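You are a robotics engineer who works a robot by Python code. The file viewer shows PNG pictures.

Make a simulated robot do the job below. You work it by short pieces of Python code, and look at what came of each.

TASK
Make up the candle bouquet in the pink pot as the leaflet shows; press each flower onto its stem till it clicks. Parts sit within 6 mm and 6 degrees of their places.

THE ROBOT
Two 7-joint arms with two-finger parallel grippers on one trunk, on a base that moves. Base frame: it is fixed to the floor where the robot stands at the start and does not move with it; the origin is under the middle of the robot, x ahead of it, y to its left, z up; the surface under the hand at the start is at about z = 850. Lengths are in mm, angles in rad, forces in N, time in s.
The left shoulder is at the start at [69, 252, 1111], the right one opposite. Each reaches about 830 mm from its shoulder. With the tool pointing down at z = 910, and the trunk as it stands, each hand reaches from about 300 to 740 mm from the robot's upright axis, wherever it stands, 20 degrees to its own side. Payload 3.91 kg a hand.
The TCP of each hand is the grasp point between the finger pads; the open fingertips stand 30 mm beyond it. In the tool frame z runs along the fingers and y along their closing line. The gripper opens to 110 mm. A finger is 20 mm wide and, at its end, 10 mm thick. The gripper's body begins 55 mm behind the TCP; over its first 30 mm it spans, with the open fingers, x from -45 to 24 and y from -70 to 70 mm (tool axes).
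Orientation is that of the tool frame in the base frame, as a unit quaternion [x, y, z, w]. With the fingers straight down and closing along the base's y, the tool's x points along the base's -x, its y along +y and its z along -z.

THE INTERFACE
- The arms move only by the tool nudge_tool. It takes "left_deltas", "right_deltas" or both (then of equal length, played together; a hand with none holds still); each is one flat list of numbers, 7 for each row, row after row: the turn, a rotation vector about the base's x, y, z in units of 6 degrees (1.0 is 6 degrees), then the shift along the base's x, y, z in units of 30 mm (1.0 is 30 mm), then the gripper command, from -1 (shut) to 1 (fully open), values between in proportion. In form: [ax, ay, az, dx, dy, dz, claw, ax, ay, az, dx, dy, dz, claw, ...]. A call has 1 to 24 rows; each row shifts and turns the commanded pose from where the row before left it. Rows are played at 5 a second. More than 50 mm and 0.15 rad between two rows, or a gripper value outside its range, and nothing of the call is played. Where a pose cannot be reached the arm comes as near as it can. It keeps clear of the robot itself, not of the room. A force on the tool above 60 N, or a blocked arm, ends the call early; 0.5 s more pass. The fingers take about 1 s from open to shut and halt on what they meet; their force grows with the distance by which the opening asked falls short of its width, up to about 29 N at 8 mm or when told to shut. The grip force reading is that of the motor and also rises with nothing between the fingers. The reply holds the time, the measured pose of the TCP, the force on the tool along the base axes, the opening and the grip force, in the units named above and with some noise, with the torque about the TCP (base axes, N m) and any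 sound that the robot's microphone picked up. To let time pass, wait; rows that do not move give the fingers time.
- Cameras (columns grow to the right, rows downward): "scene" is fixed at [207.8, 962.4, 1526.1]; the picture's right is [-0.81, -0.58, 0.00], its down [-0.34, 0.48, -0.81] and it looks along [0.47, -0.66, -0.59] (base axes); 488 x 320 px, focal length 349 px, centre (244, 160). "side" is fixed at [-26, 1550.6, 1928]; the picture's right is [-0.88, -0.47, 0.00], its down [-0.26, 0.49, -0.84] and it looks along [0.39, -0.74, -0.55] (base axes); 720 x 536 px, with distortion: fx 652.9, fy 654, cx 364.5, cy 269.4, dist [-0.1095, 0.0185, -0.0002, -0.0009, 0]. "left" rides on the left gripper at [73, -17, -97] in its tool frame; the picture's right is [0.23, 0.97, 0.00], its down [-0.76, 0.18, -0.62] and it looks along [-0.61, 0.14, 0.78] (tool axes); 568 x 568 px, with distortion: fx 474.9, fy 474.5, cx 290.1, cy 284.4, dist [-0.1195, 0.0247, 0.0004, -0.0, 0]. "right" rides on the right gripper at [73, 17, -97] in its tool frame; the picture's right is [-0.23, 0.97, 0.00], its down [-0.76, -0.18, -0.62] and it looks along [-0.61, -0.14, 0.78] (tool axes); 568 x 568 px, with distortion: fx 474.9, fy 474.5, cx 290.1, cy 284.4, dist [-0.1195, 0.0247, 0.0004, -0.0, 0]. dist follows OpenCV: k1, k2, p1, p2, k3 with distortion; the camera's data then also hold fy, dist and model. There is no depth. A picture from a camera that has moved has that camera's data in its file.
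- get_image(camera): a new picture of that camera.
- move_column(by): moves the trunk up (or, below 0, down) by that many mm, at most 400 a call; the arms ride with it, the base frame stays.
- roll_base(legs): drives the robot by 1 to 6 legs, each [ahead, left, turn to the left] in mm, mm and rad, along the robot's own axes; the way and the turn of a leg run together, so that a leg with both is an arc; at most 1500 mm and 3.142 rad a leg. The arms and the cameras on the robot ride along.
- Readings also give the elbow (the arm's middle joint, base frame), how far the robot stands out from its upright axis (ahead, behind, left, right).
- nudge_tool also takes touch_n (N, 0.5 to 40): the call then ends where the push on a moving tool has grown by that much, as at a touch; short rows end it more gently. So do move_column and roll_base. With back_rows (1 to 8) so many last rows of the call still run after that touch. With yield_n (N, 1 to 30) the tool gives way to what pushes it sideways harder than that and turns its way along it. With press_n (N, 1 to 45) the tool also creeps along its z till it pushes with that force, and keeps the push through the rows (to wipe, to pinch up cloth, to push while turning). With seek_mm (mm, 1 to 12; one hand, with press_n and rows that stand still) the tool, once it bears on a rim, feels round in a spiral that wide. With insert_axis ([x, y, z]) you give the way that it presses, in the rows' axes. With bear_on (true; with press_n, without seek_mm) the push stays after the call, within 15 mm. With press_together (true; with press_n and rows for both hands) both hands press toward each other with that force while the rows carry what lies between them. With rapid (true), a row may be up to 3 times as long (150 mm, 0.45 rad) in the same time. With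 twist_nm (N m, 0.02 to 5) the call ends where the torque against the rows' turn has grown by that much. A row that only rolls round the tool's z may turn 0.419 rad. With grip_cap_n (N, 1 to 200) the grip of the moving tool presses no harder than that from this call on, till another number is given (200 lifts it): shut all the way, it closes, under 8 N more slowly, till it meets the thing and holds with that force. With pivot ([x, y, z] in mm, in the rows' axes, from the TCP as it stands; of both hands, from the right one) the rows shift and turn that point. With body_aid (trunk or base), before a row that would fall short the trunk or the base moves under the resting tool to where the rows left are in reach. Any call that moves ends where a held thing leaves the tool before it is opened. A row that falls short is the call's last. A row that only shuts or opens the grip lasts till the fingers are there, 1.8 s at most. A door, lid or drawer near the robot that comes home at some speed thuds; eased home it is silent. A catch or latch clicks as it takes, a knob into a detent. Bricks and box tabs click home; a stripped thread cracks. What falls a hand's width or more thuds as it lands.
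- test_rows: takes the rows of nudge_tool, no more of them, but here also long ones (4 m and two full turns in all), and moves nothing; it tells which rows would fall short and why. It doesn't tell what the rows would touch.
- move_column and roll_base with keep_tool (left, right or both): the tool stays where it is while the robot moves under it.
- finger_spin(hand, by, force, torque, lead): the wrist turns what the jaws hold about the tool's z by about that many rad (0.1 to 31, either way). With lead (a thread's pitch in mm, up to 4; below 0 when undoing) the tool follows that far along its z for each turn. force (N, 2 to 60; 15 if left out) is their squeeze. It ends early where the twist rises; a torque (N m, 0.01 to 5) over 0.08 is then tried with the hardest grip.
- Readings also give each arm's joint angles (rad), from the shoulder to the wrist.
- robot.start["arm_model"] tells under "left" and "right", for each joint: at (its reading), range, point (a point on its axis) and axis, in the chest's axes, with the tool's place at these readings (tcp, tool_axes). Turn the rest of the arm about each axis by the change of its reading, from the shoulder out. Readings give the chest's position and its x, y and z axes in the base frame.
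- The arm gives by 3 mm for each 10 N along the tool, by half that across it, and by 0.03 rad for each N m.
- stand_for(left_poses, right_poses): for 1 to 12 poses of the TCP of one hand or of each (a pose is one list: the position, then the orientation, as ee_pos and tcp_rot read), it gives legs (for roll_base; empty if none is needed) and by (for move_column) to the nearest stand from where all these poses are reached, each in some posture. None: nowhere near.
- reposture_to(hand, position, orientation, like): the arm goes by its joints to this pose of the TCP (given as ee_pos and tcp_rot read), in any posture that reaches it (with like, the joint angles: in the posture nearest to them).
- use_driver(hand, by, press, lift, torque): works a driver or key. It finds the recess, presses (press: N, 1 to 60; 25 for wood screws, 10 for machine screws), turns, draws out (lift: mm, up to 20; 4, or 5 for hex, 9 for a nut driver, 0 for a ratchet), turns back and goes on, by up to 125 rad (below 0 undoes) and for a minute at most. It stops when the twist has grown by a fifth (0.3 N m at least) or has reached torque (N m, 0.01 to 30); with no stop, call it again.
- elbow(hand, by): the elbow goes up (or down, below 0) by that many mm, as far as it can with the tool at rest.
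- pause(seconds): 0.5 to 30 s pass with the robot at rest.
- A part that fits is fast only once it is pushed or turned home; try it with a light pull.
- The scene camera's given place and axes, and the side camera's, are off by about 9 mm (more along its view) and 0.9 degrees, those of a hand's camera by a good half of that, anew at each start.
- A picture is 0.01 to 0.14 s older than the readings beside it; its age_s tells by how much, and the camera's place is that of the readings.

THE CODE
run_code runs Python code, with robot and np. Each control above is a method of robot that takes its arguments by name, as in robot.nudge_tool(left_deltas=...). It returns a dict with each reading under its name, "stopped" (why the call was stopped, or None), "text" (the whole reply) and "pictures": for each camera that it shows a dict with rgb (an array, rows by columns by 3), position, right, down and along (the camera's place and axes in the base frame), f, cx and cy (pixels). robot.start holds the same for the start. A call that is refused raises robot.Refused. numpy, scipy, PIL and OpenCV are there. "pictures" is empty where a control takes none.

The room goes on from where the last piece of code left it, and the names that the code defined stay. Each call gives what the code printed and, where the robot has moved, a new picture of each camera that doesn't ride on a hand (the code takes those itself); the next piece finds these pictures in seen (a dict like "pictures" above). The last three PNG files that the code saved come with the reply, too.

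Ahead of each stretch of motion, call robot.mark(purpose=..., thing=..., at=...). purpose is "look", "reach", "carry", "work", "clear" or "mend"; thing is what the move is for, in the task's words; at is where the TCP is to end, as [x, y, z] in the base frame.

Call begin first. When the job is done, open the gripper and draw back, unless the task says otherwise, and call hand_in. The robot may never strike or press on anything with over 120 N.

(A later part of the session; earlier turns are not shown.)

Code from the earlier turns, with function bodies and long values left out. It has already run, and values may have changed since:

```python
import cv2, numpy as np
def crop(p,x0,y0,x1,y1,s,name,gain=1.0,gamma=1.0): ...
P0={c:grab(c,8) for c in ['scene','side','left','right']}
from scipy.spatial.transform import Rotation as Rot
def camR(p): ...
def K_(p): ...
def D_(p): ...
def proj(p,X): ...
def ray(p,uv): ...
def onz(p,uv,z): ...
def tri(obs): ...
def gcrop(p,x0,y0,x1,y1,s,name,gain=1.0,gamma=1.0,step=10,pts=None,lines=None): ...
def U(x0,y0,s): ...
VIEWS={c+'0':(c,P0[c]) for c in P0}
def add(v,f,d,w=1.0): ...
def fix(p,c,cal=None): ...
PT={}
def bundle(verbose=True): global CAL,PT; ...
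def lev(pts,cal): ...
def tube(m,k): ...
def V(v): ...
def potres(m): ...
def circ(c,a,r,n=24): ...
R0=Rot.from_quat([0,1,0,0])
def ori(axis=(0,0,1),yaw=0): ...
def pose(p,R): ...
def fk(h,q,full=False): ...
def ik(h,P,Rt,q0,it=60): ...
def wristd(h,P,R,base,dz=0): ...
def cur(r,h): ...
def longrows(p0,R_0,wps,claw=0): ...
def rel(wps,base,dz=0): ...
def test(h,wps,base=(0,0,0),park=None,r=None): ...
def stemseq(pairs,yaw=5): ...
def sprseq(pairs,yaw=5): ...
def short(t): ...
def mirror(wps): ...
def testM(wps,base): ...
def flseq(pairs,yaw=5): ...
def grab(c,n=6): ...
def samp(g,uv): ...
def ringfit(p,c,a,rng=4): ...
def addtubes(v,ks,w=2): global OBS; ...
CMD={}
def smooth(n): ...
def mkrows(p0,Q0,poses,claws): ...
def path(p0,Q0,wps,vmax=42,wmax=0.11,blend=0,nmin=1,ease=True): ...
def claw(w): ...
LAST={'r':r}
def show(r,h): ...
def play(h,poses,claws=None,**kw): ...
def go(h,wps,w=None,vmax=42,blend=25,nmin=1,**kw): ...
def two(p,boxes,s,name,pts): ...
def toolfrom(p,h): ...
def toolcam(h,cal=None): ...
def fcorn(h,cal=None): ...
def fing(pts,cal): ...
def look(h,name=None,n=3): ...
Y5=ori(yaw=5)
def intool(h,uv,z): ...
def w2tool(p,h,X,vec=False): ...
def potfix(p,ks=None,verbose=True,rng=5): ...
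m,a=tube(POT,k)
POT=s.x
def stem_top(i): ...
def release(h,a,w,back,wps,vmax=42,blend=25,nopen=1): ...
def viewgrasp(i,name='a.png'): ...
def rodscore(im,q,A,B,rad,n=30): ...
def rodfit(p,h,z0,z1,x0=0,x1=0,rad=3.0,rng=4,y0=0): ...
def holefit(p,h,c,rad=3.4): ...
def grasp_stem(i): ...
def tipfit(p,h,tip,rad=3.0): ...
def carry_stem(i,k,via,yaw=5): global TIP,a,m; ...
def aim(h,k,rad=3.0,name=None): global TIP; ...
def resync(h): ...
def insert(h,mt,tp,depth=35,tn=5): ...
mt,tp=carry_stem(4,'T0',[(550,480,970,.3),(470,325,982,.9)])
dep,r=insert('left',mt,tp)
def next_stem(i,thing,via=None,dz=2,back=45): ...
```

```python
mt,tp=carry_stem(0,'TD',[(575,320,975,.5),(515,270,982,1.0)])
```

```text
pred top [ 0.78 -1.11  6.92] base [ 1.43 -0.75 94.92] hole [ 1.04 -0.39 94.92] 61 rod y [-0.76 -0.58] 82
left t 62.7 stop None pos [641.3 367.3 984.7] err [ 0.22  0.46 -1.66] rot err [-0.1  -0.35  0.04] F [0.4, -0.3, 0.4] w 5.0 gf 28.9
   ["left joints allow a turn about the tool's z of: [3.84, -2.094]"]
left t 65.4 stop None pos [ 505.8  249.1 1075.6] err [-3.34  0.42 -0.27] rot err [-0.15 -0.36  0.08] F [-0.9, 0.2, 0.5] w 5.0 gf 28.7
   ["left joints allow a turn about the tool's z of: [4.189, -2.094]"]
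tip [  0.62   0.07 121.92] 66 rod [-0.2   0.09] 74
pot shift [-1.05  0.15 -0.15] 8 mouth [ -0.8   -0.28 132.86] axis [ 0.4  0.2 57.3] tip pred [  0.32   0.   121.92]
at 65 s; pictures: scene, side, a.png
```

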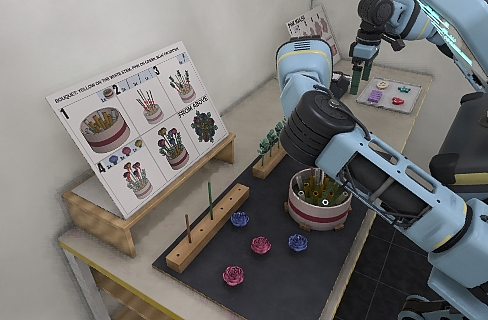

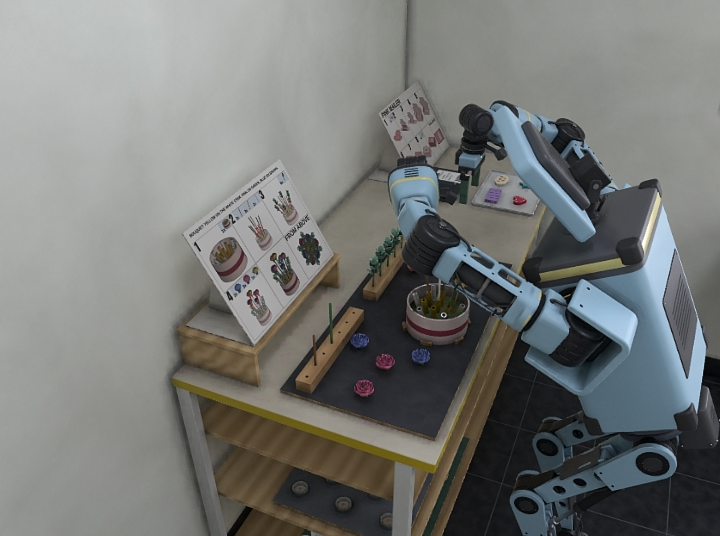

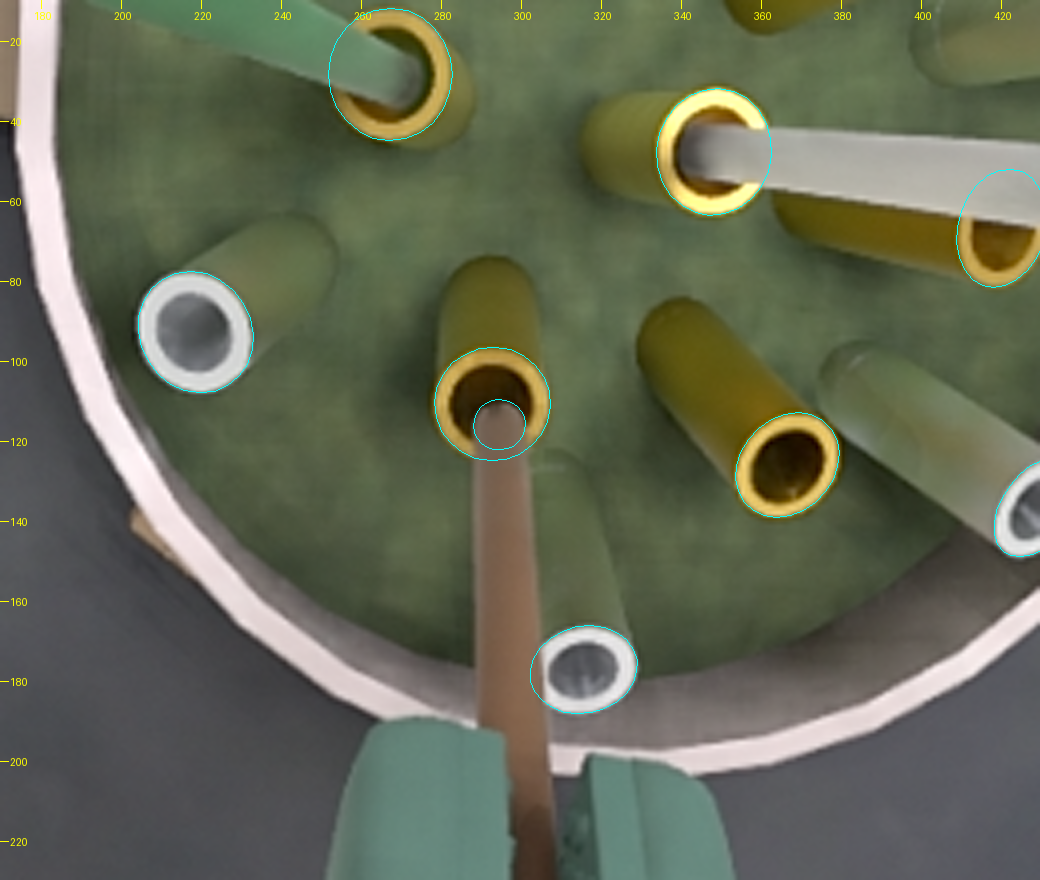

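```python
resync('left')
robot.mark(purpose="carry",thing="brown stem",at=list(CMD['left'][0]-a*46))
dep,r=insert('left',mt,tp)
if dep>32:
    next_stem(5,'brown stem',[([560,380,1085],Y5)],dz=8); viewgrasp(5)
```

```text
left t 67.8 stop None pos [ 497.7  255.1 1032.4] err [1.29 0.87 1.7 ] rot err [-0.27 -0.25  0.1 ] F [1.7, -1.2, 0.8] w 5.0 gf 29.1
   ["left joints allow a turn about the tool's z of: [4.363, -2.094]"]
mouth in tool [ 1.1  -0.48 88.56] depth 33.35746948659491
left t 71.5 stop None pos [624.2 587.3 986.5] err [ 0.79  0.22 -0.84] rot err [-0.22 -0.24  0.16] F [0.3, 0.1, -0.7] w 23.9 gf 0.0
   ["left joints allow a turn about the tool's z of: [3.491, -2.443]"]
top in tool [0.95 0.05 7.88]
at 71 s; pictures: scene, side, b.png, a.png
```

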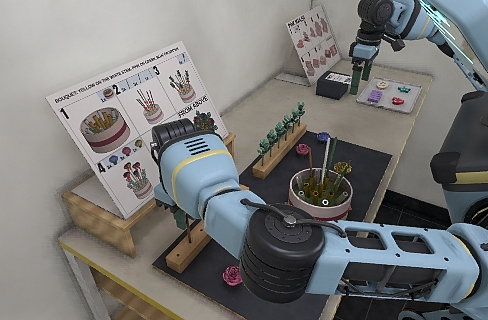

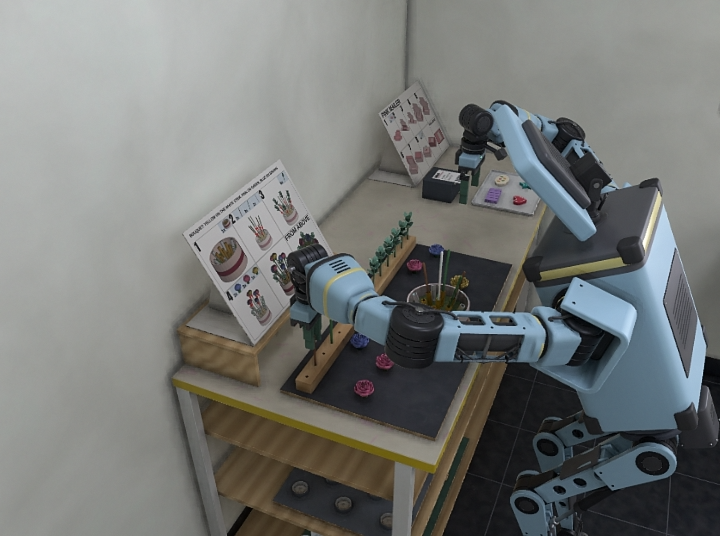

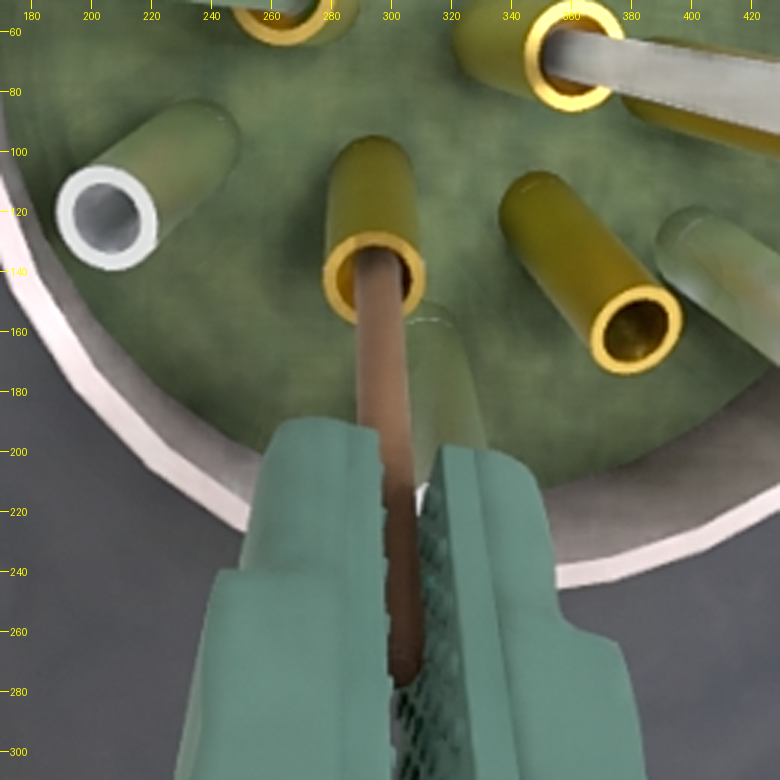

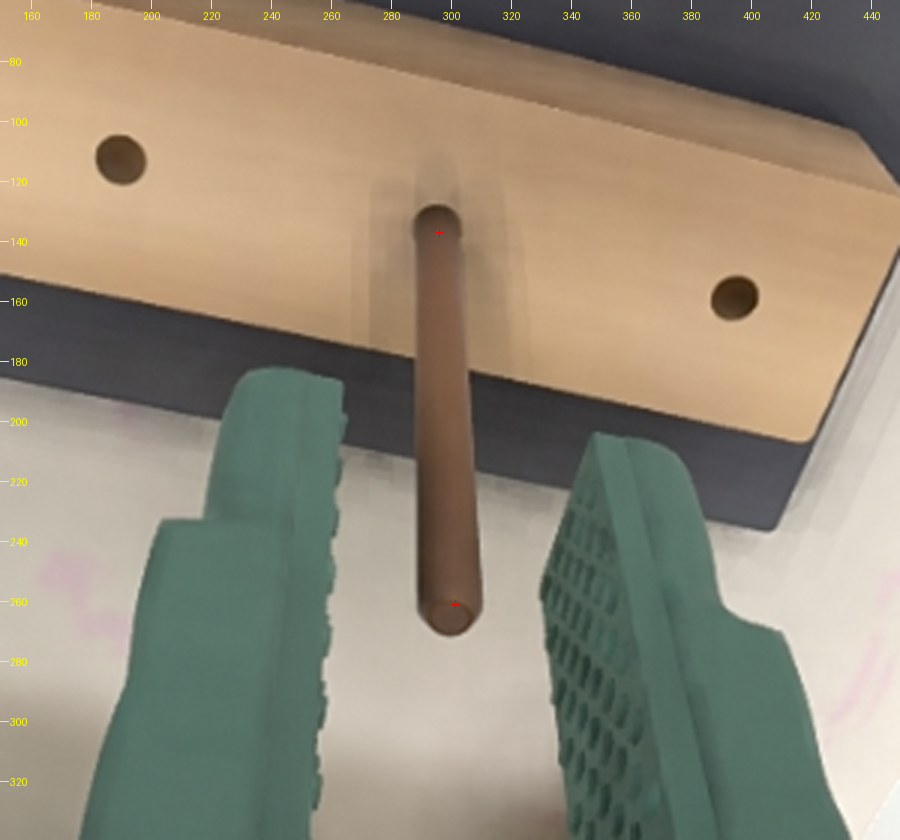

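```python
mt,tp=carry_stem(5,'TF',[(545,500,970,.4),(460,375,982,1.0)])
```

```text
pred top [0.95 0.05 7.88] base [ 0.72  0.31 95.88] hole [ 1.24 -0.21 95.88] 49 rod y [-0.67 -0.32] 81
left t 72.5 stop None pos [624.2 587.4 988.2] err [2.09 1.   0.86] rot err [-0.22 -0.24  0.16] F [0.8, 0.1, -0.1] w 5.0 gf 17.9
   ["left joints allow a turn about the tool's z of: [3.491, -2.443]"]
left t 75.7 stop None pos [ 436.3  352.8 1075.7] err [-0.08 -1.   -1.18] rot err [-0.09 -0.22  0.35] F [-0.1, 0.2, -0.2] w 4.6 gf 29.0
   ["left joints allow a turn about the tool's z of: [4.538, -1.745]"]
tip [  0.88  -0.01 122.88] 62 rod [-0.17  0.19] 46
pot shift [ 0.64 -0.86  0.28] 10 mouth [  0.61   0.68 135.15] axis [ 0.2   0.13 57.3 ] tip pred [ -0.12   0.   122.88]
at 76 s; pictures: scene, side, a.png
```

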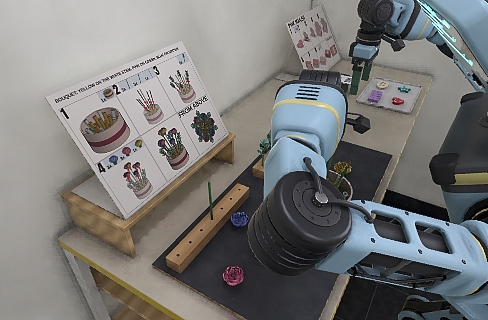

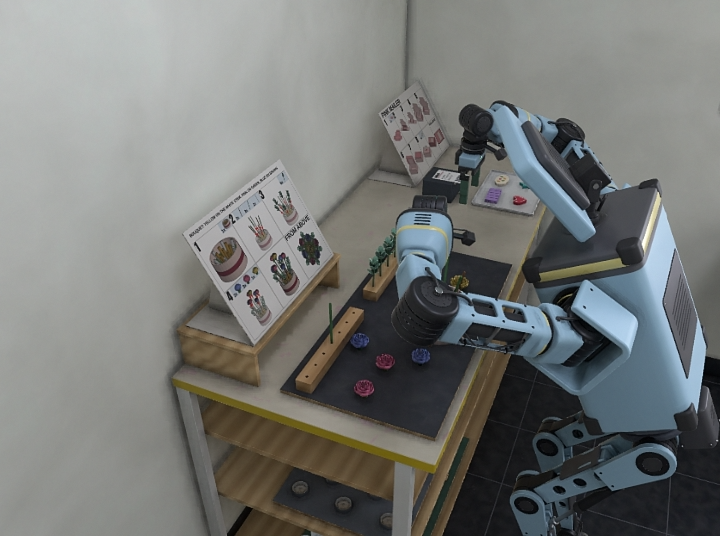

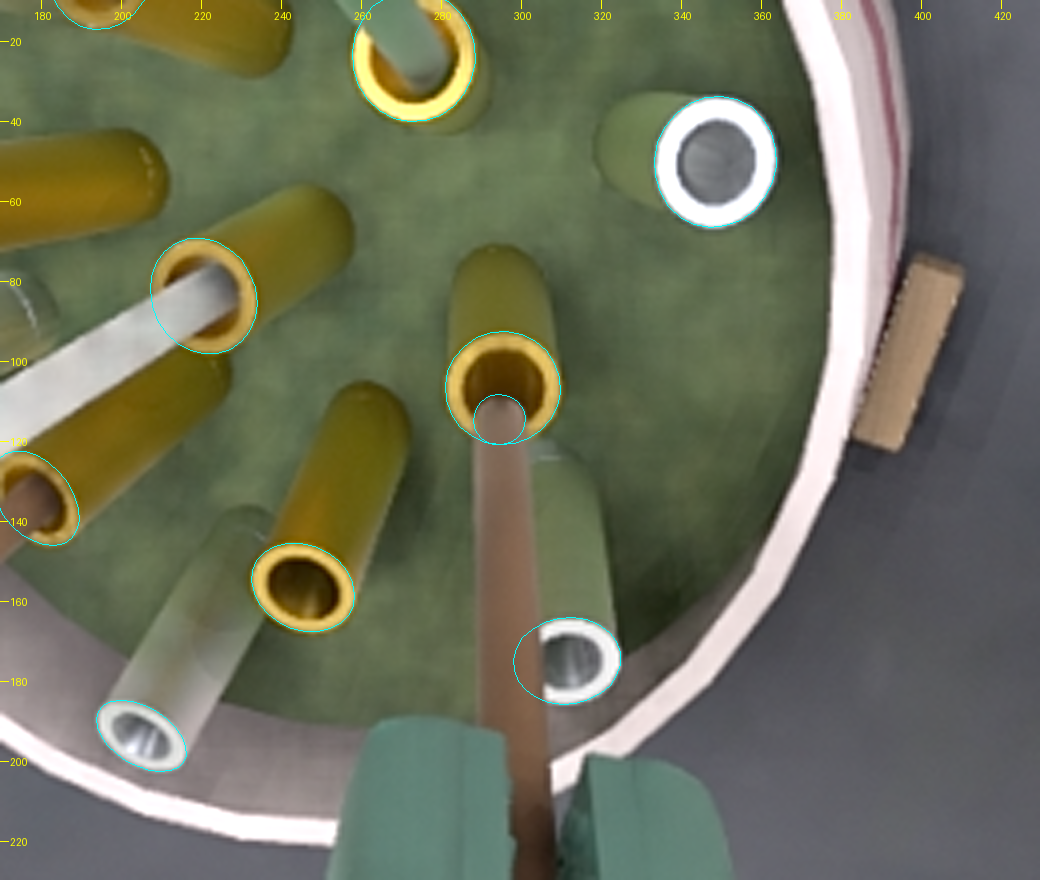

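```python
resync('left')
robot.mark(purpose="carry",thing="brown stem",at=list(CMD['left'][0]-a*47))
dep,r=insert('left',mt,tp)
if dep>32:
    next_stem(3,'green stem',dz=2); viewgrasp(3)
```

```text
left t 78.3 stop None pos [ 439.9  343.  1031.3] err [1.91 1.83 0.51] rot err [-0.2  -0.32  0.48] F [-0.2, -0.7, 0.8] w 4.6 gf 28.3
   ["left joints allow a turn about the tool's z of: [4.363, -1.745]"]
mouth in tool [ 2.46 -0.44 88.38] depth 34.49765101907968
left t 81.2 stop None pos [ 630.6  501.1 1012.5] err [-0.31  1.77  1.13] rot err [ 0.13 -0.34  0.27] F [0.1, -0.1, -0.1] w 23.7 gf 0.1
   ["left joints allow a turn about the tool's z of: [3.665, -2.443]"]
top in tool [ 1.21 -2.78  3.38]
at 81 s; pictures: scene, side, b.png, a.png
```

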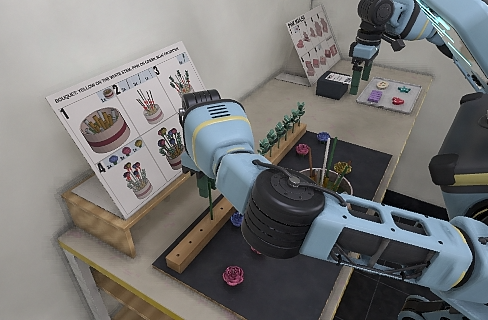

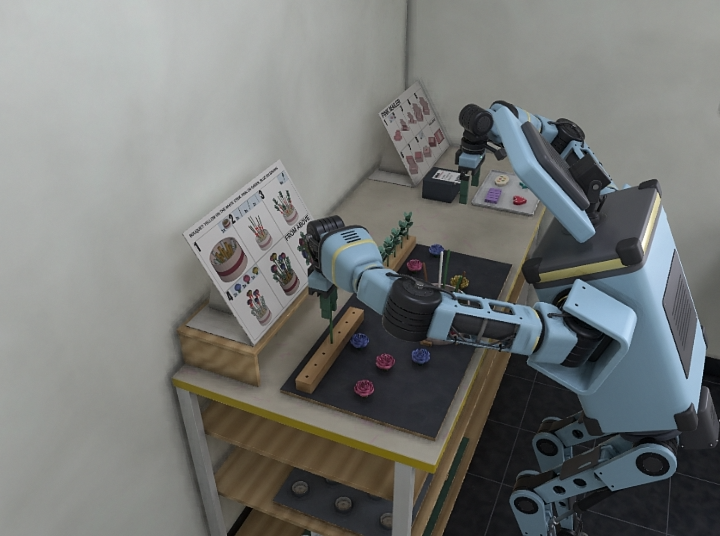

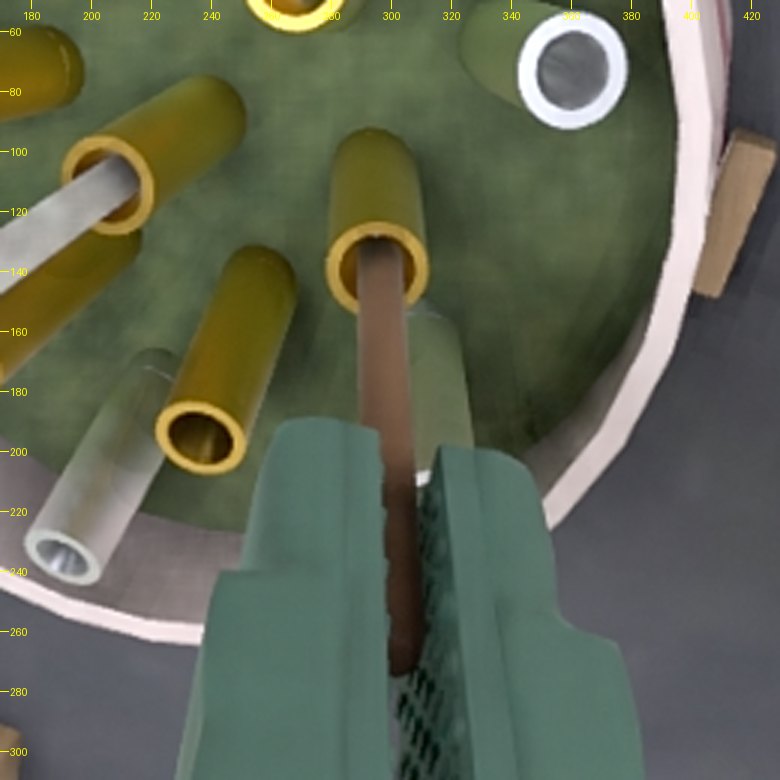

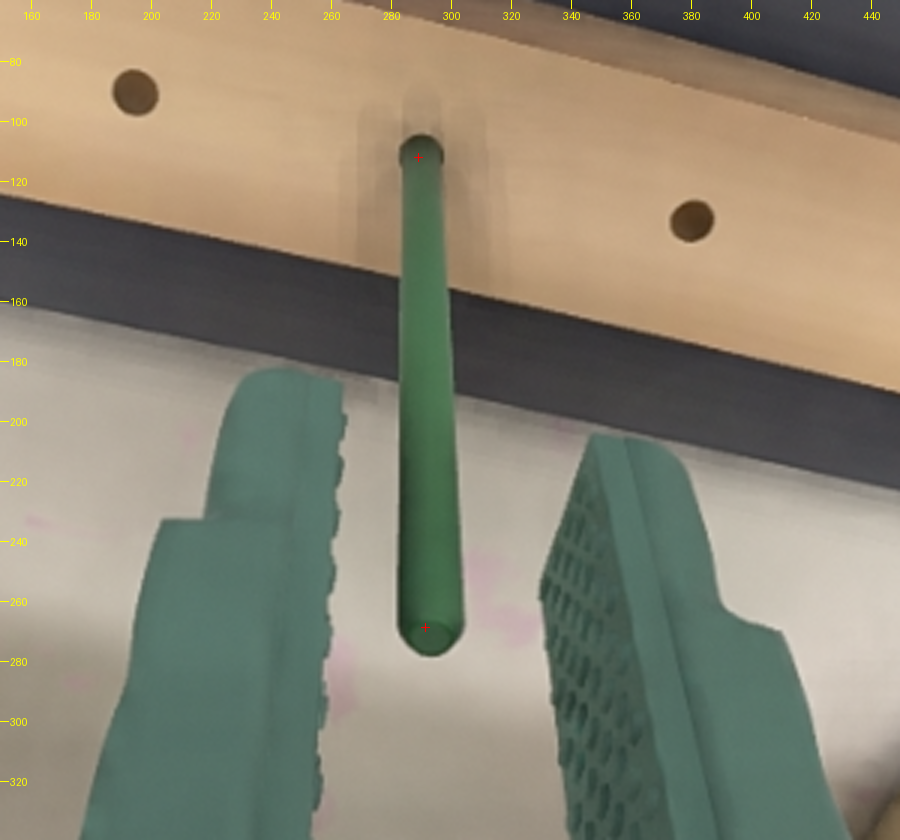

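```python
mt,tp=carry_stem(3,'TE',[(575,420,972,.4),(510,335,982,1.0)])
```

```text
pred top [ 1.21 -2.78  3.38] base [  1.88  -2.78 121.38] hole [  2.44  -2.46 121.38] 52 rod y [-2.49 -2.5 ] 98
left t 82.4 stop None pos [ 630.9  498.7 1012.9] err [1.86 2.03 1.53] rot err [-0.09 -0.46  0.16] F [0.5, 0.4, 0.0] w 4.7 gf 29.1
   ["left joints allow a turn about the tool's z of: [3.665, -2.269]"]
left t 85.2 stop None pos [ 511.3  327.8 1102.5] err [2.34 1.89 1.08] rot err [-0.22 -0.12  0.35] F [-0.1, 0.0, 0.1] w 4.7 gf 29.1
   ["left joints allow a turn about the tool's z of: [4.189, -2.269]"]
tip [  1.74  -0.21 148.38] 55 rod [0.22 0.19] 57
pot shift [-0.73  0.21  0.7 ] 6 mouth [  3.14  -0.04 162.7 ] axis [ 0.09  0.33 57.3 ] tip pred [  0.34   0.   148.38]
at 85 s; pictures: scene, side, a.png
```

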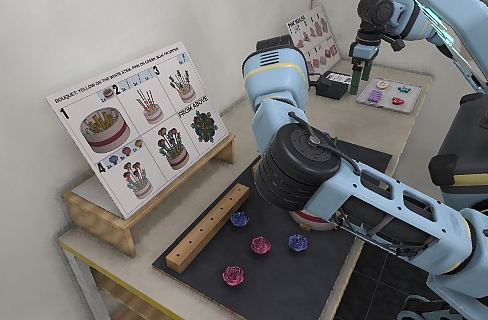

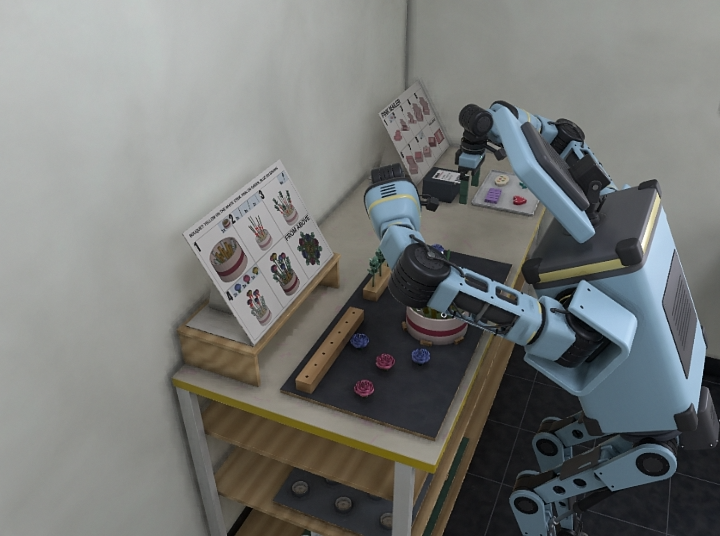

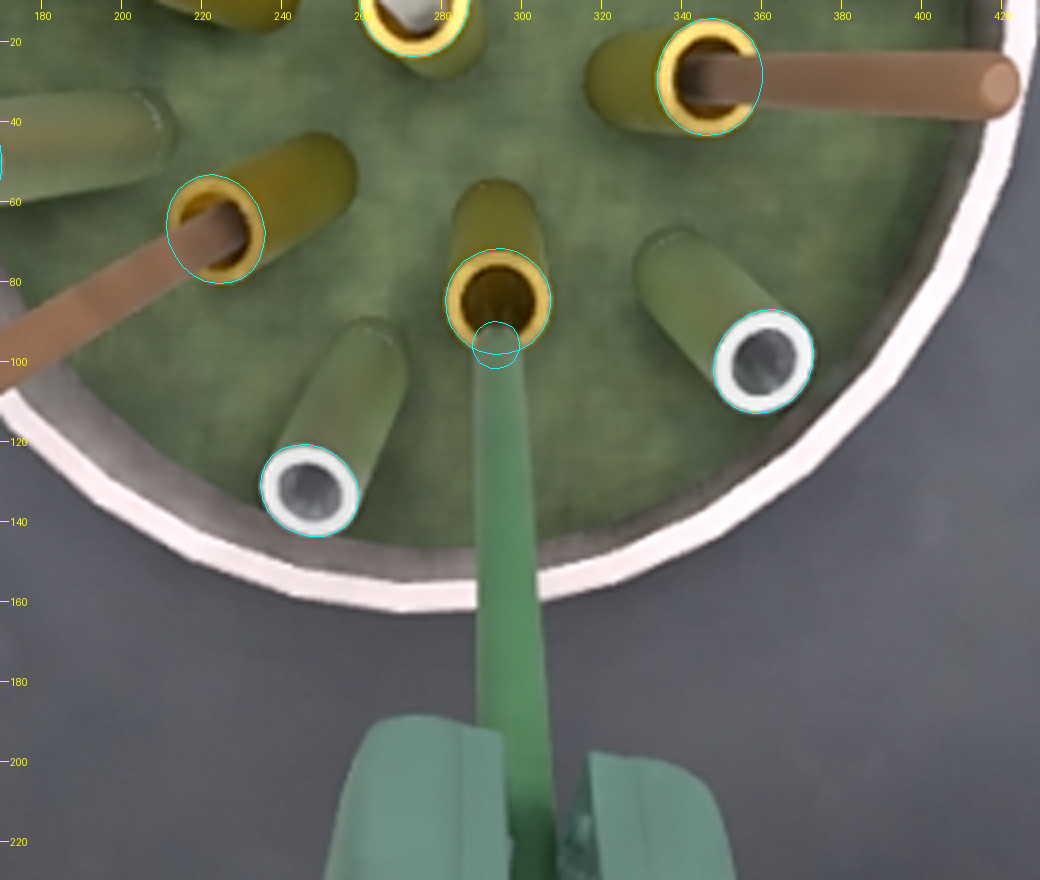

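```python
resync('left'); tp[0]-=0.4
robot.mark(purpose="carry",thing="green stem",at=list(CMD['left'][0]-a*49))
dep,r=insert('left',mt,tp)
if dep>32:
    robot.mark(purpose="clear",thing="green stem",at=[505,500,1070])
    P,Q=CMD['left']; ps=[(P,Q)]+path(P,Q,[(P+a*48,Q),([505,500,1080],ori(yaw=-7))],blend=18)
    r=play('left',ps,[claw(24)]*3+list(np.linspace(claw(24),claw(75),len(ps)-3)))
    p=look('left','left6'); gcrop(p,0,0,568,400,2,'a.png',1.2,0.8,step=20,pts=proj(p,[PT[k] for k in PT if k[0] in 'brw']))
    P1={c:grab(c,8) for c in ['scene','side']}
    L=[proj(V('side0'),[tube(POT,k)[0],tube(POT,k)[0]+tube(POT,k)[1]*l]) for k,l in dict(T0=142,TA=112,TC=112,TE=112,TB=82,TD=82,TF=82).items()]
    gcrop(P1['side'],390,230,490,350,9,'c.png',1.3,0.8,pts=[l[1] for l in L])
```

```text
left t 87.9 stop None pos [ 498.2  321.1 1055.5] err [-0.66  0.64 -0.35] rot err [-0.35 -0.02  0.25] F [0.1, -0.8, 1.1] w 4.7 gf 29.0
   ["left joints allow a turn about the tool's z of: [4.363, -2.269]"]
mouth in tool [  0.16  -0.51 114.27] depth 34.11624133875006
left t 90.4 stop None pos [ 505.1  498.6 1079.5] err [ 0.1 -1.4 -0.5] rot err [-0.48 -0.32  0.35] F [0.4, 0.2, 0.1] w 74.8 gf 0.0
   ["left joints allow a turn about the tool's z of: [3.84, -2.269]"]
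at 90 s; pictures: scene, side, b.png, a.png, c.png
```

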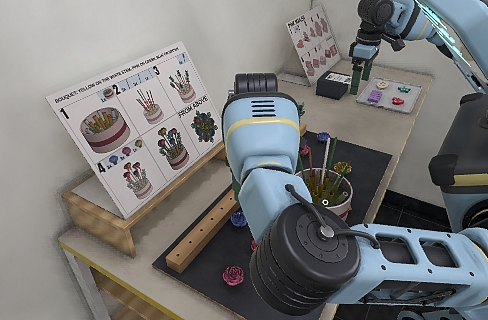

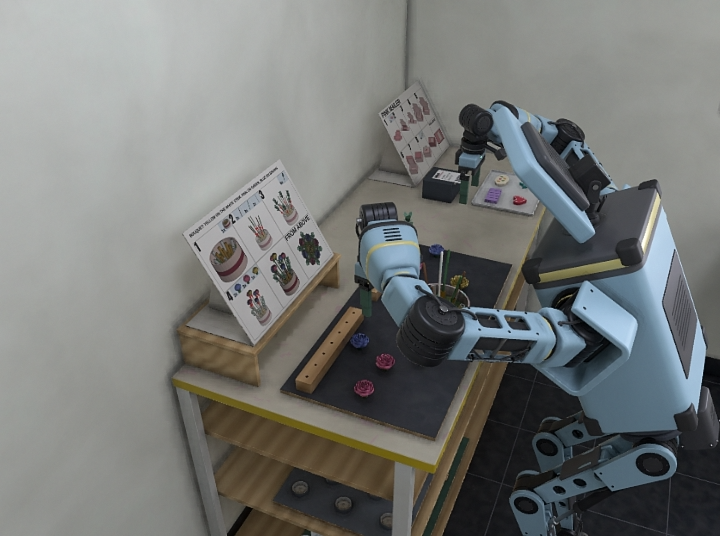

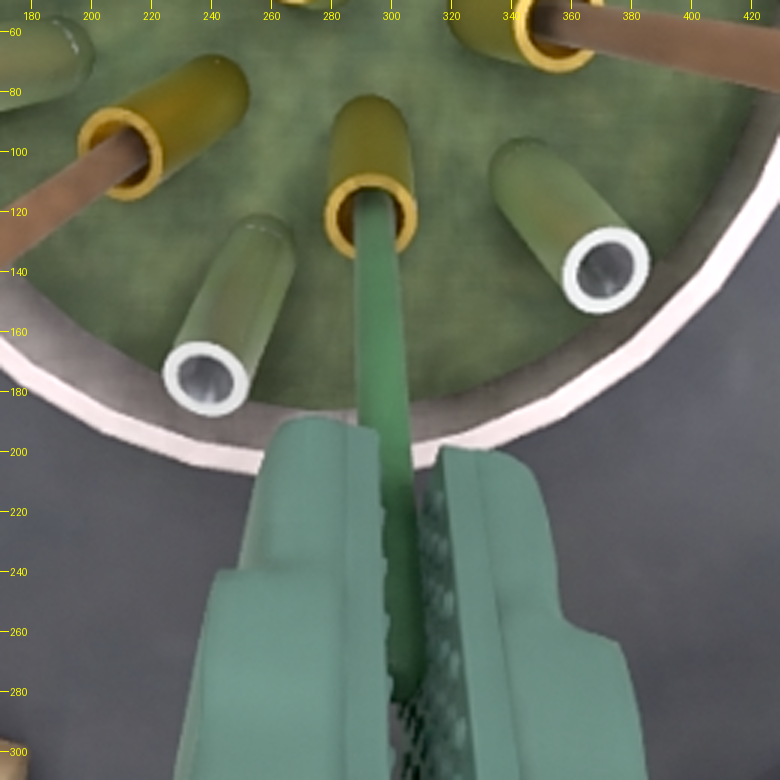

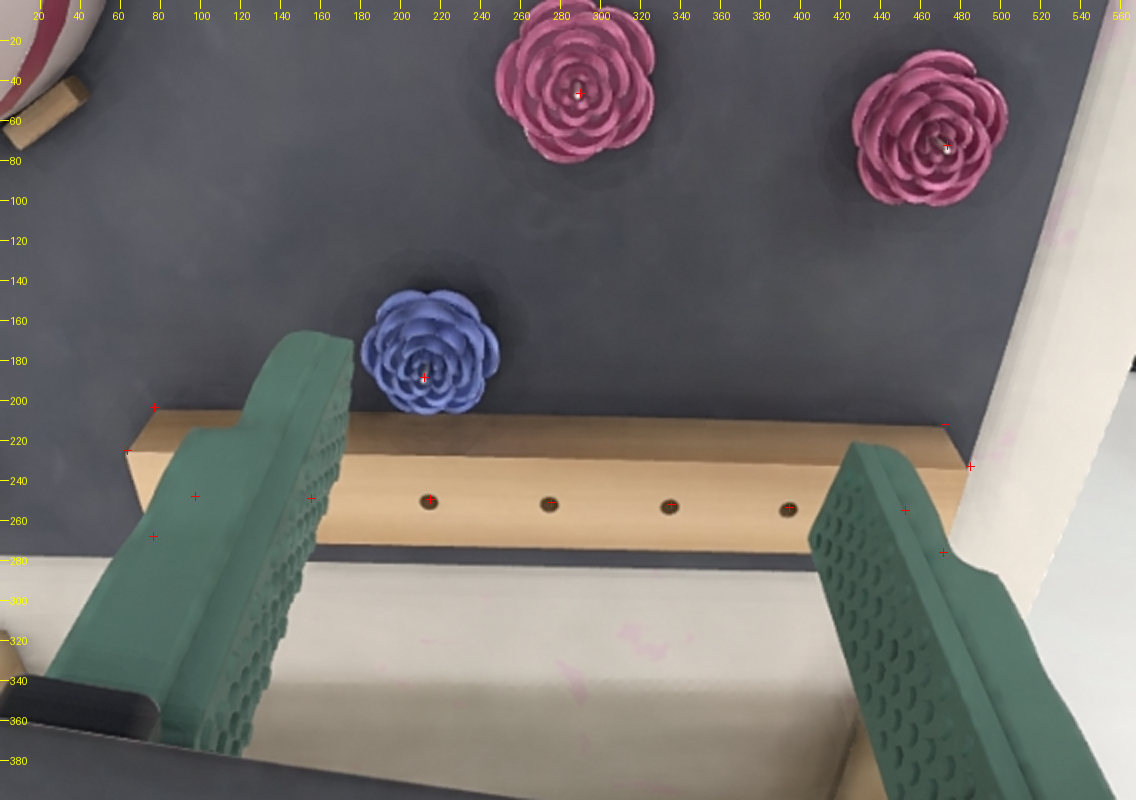

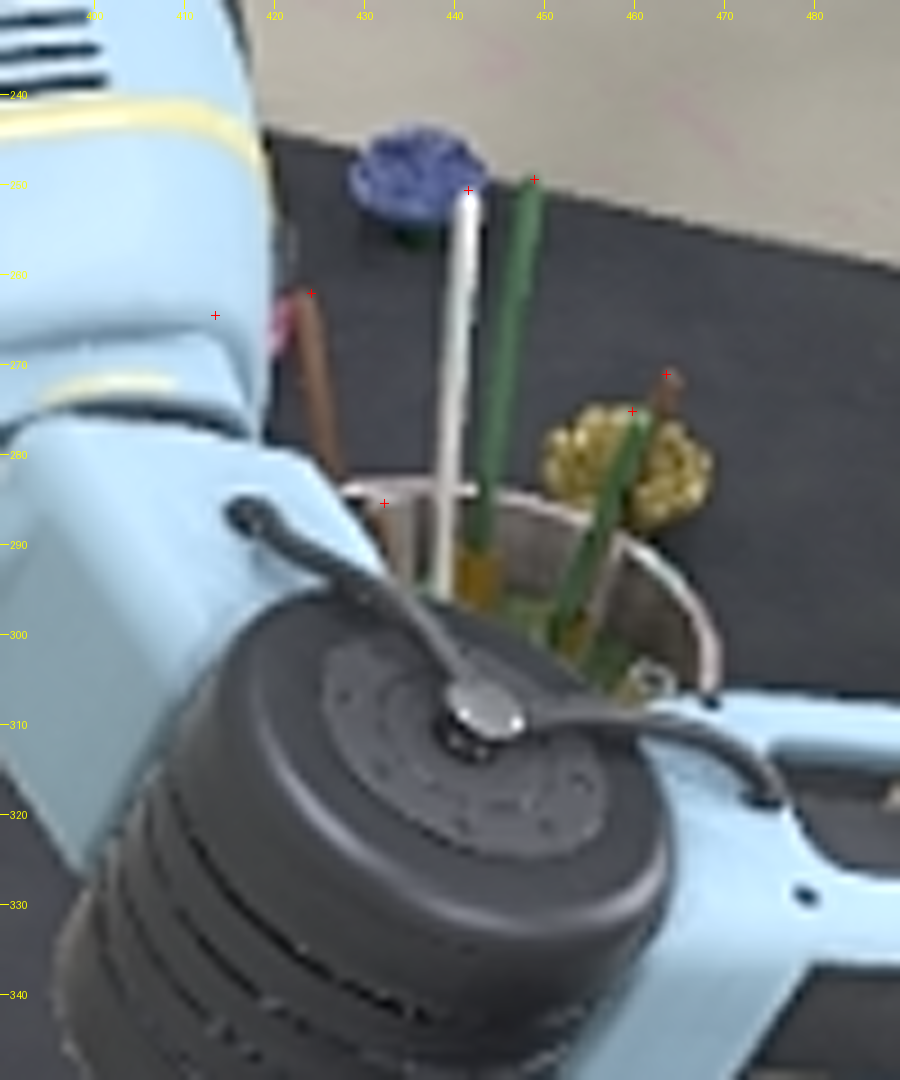

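```python
add('left6',U(0,0,2),dict(b2=(429,501),b3=(549,504),b4=(669,507),b5=(788,509),wP1=(577,96),wP2=(946,150),wB2=(422,380)))
p=look('right','right2',6)
SPR=[PT['s%d'%i] for i in range(6)]
pts=np.concatenate([proj(p,[s+[0,0,z] for z in range(0,121,20)]) for s in SPR[:4]])
gcrop(p,200,100,568,420,3,'a.png',1.3,0.8,step=20,pts=pts)
sd=V('side0'); pts=np.concatenate([proj(sd,[s+[0,0,z] for z in range(0,121,20)]) for s in (SPR[0],SPR[5])])
gcrop(P0['side'],355,200,430,300,11,'b.png',1.2,0.8,pts=pts)
pts=np.concatenate([proj(V('right1'),[s+[0,0,z] for z in range(0,121,20)]) for s in SPR[3:]])
gcrop(VIEWS['right1'][1],150,300,340,440,6,'c.png',1.2,0.8,pts=pts)
```

```text
at 90 s; pictures: a.png, b.png, c.png
```

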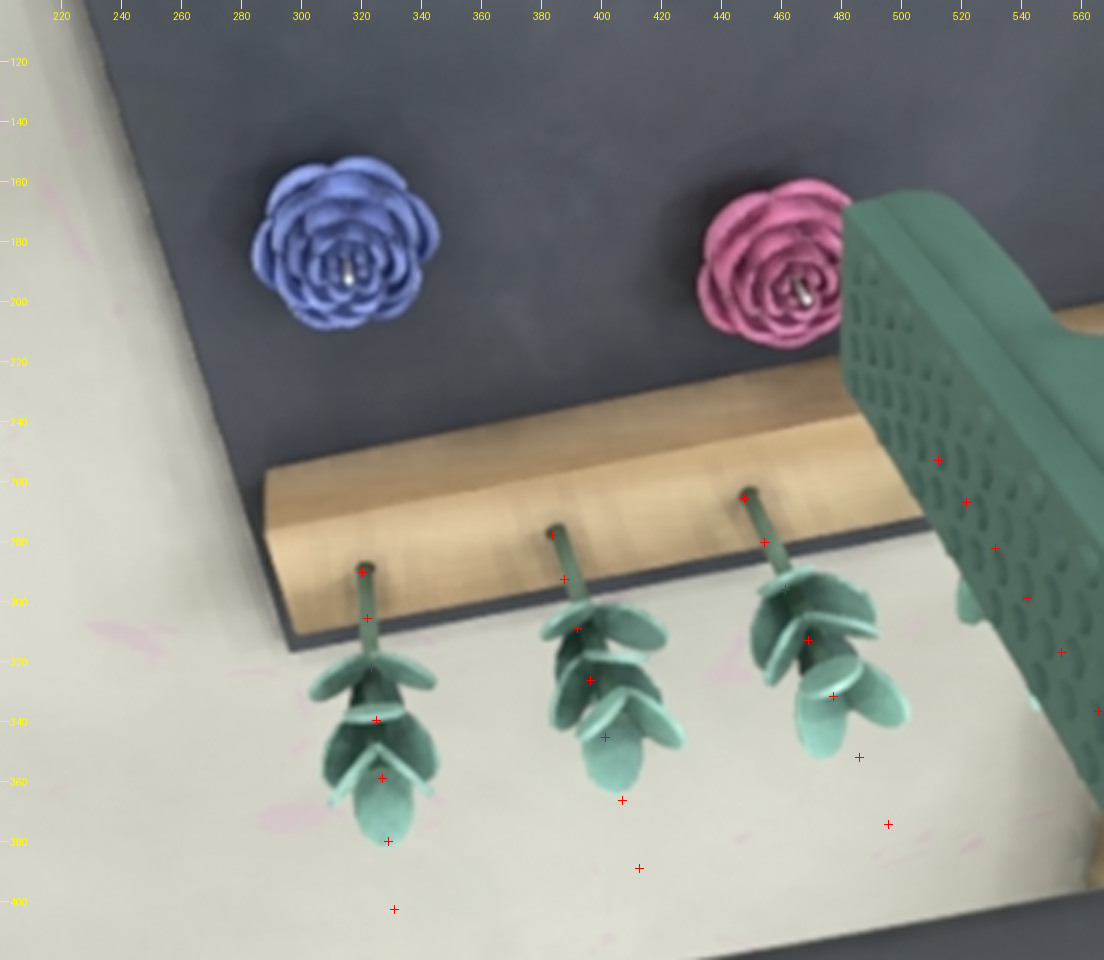

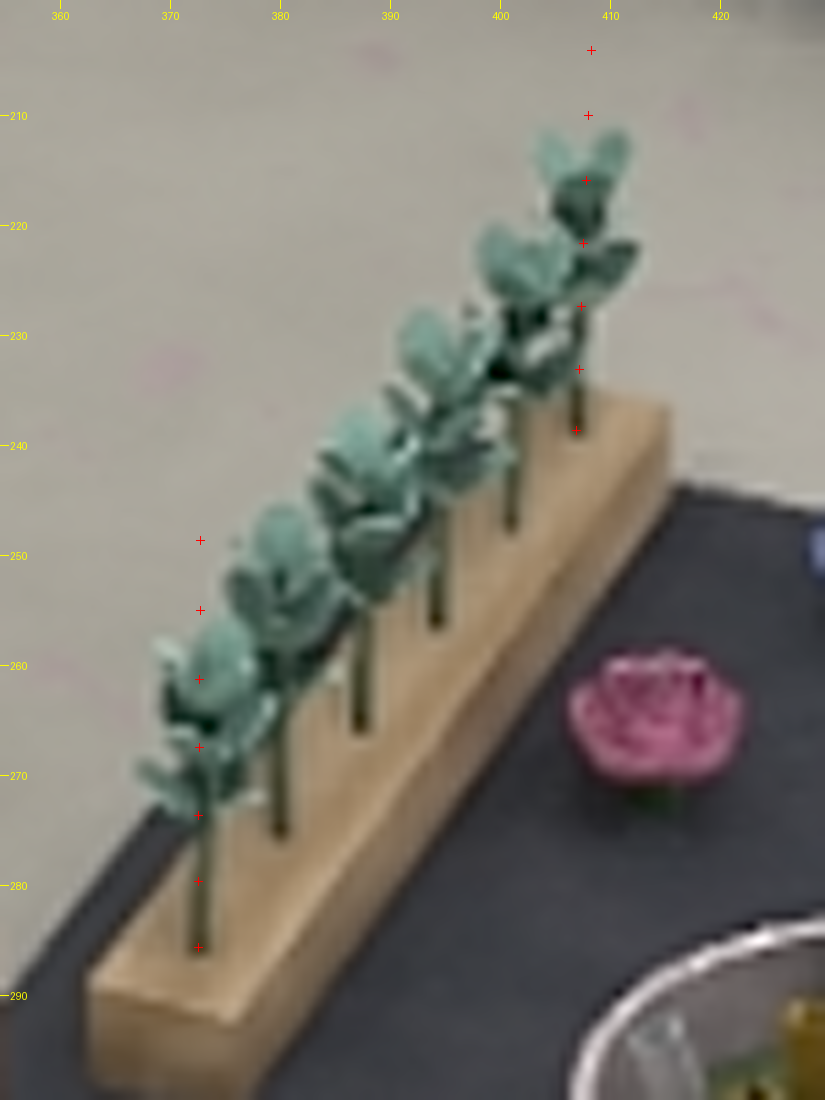

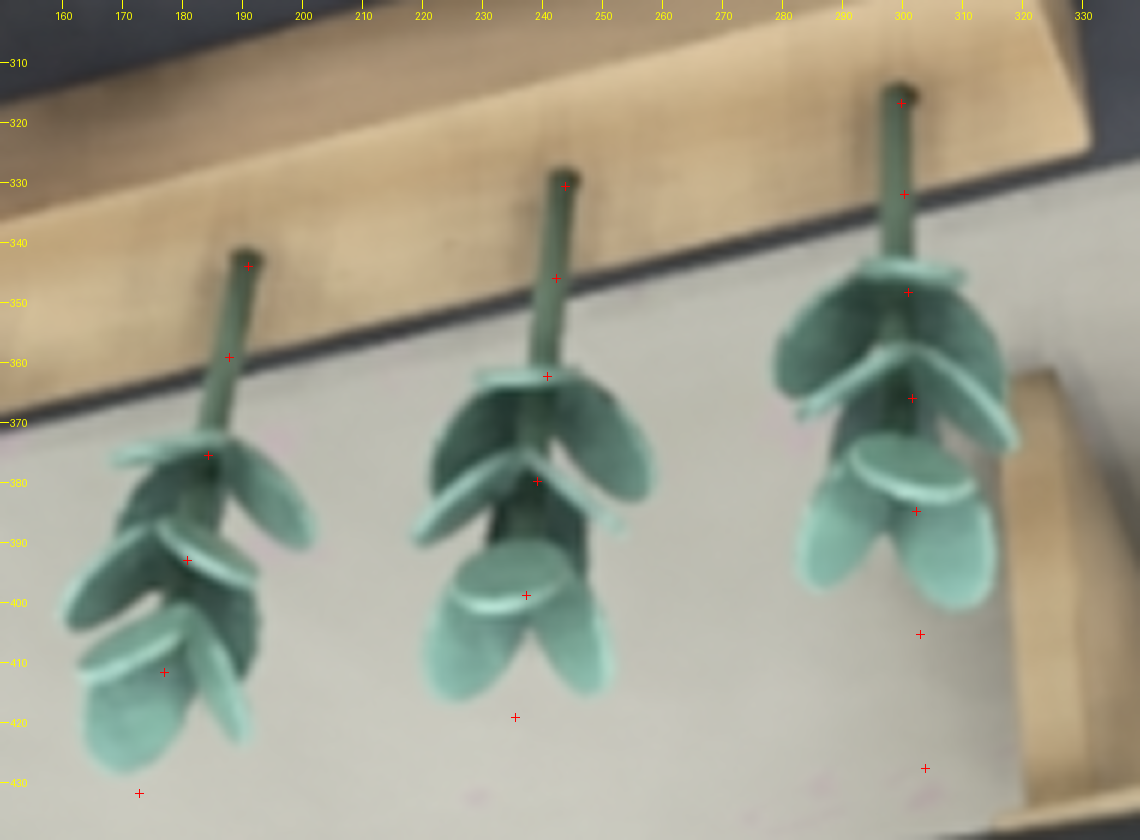

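```python
add('right2',U(200,100,3),dict(s0=(366,569),s1=(557,531),s2=(749,494),q1=(265,534),wB3=(348,280),wP3=(806,300)))
NOW=(12,231,-0.2)
def rel(wps,base,dz=0):
    Rb=Rot.from_euler('z',base[2],degrees=True).inv(); Rn=Rot.from_euler('z',NOW[2],degrees=True)
    return [(Rn.apply(Rb.apply(np.array(P)-[base[0],base[1],dz]))+[NOW[0],NOW[1],0],Rn*Rb*Q) for P,Q in wps]
def sprseq(pairs,yaw=5):
    w=[]
    for i,k in pairs:
        p,a=tube(POT,k)
        w+=[(SPR[i]+[0,0,75],ori(yaw=yaw)),(SPR[i]+[0,0,180],ori(yaw=yaw)),(p+a*130,ori(a,yaw)),(p+a*65,ori(a,yaw))]
    return w
OUT={'T0':142,'TA':112,'TC':112,'TE':112,'TB':82,'TD':82,'TF':82}
rr=LAST['r']
for base in [(0,260,12),(-5,270,13),(0,250,15),(-10,280,12)]:
    print(base,'spr',short(test('right',sprseq([(5,'Te'),(4,'Tf'),(3,'Td')]),base,None,rr)),'//',short(test('right',sprseq([(2,'Ta'),(1,'Tb'),(0,'Tc')]),base,None,rr)))
    print('   Lfl',short(test('left',flseq([('B1','TF'),('B2','TB'),('P1','TA'),('P2','TE')]),base,None,rr)),'  Rfl',short(test('right',flseq([('B3','TD'),('P3','TC'),('Y','T0')]),base,None,rr)))
```

```text
(0, 260, 12) spr ok // 3|the arm would meet the|8.0
   Lfl ok   Rfl ok
(-5, 270, 13) spr ok // ok
   Lfl ok   Rfl ok
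(0, 250, 15) spr ok // 3|the arm would meet the|11.0
   Lfl ok   Rfl ok
(-10, 280, 12) spr ok // ok
   Lfl ok   Rfl ok
at 90 s; pictures: scene, side
```

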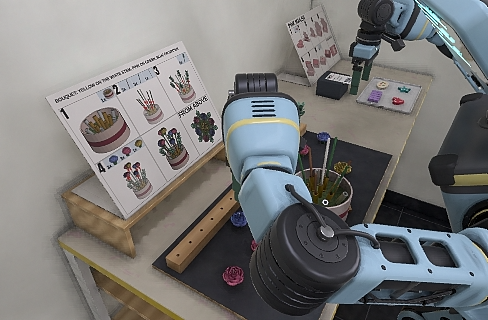

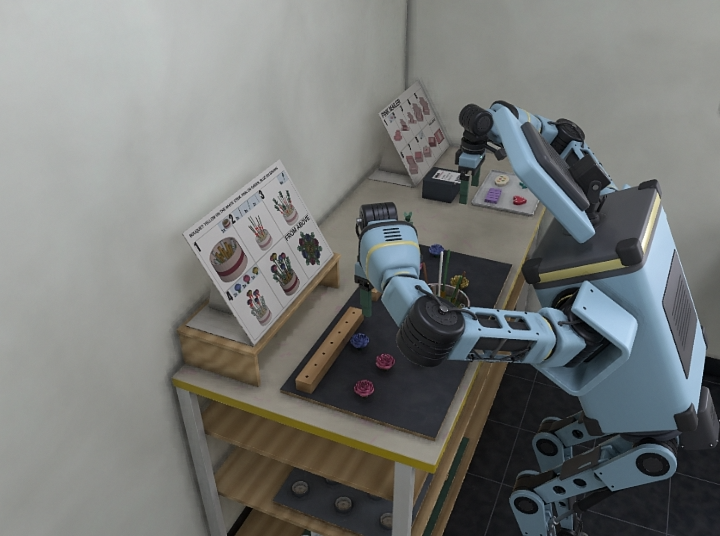

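```python
robot.mark(purpose="reach",thing="leaf sprig",at=[519,123,1120])
r=robot.roll_base(legs=[[-15,47,0.23]]); LAST['r']=r; print(r['robot x, y, heading'],r['stopped'])
for h in ['left','right']:
    CMD[h]=cur(r,h); resync(h); print(h,CMD[h][0],np.degrees((CMD[h][1]*R0.inv()).as_rotvec()))
p=look('right','right3',4); look('left','left7',4)
robot.grip=None
g=PT['s5']+[0,0,75]
robot.mark(purpose="reach",thing="leaf sprig",at=list(g))
r=go('right',[(g+[-5,-5,75],Y5),(g+[0,0,52],Y5)],w=40,blend=15)
p=look('right','right4',4)
gcrop(p,130,0,480,350,3,'a.png',1.3,0.8,step=20,pts=proj(p,[PT['s5']+[0,0,z] for z in (0,40,75,90)]+[PT['s4'],PT['q3']]))
gcrop(VIEWS['right3'][1],0,0,568,420,2,'b.png',1.3,0.8,step=20,pts=proj(V('right3'),[PT[k] for k in PT if k[0] in 'sqw']))
gcrop(VIEWS['left7'][1],0,0,568,420,2,'c.png',1.3,0.8,step=20,pts=proj(V('left7'),[PT[k] for k in PT if k[0] in 'brw']))
```

```text
[-8.5, 275.6, 0.229] None
left [ 409.83  649.65 1079.62] [-0.11 -0.23  6.3 ]
right [ 517.27  124.04 1120.32] [ 0.   -0.23 17.61]
right t 94.0 stop None pos [ 654.4  236.3 1016.2] err [ 1.51 -0.06 -2.14] rot err [ 0.    0.   -0.07] F [-0.7, 0.3, 0.2] w 40.3 gf 0.1
   ["right joints allow a turn about the tool's z of: [2.269, -3.665]"]
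at 94 s; pictures: scene, side, a.png, b.png, c.png
```

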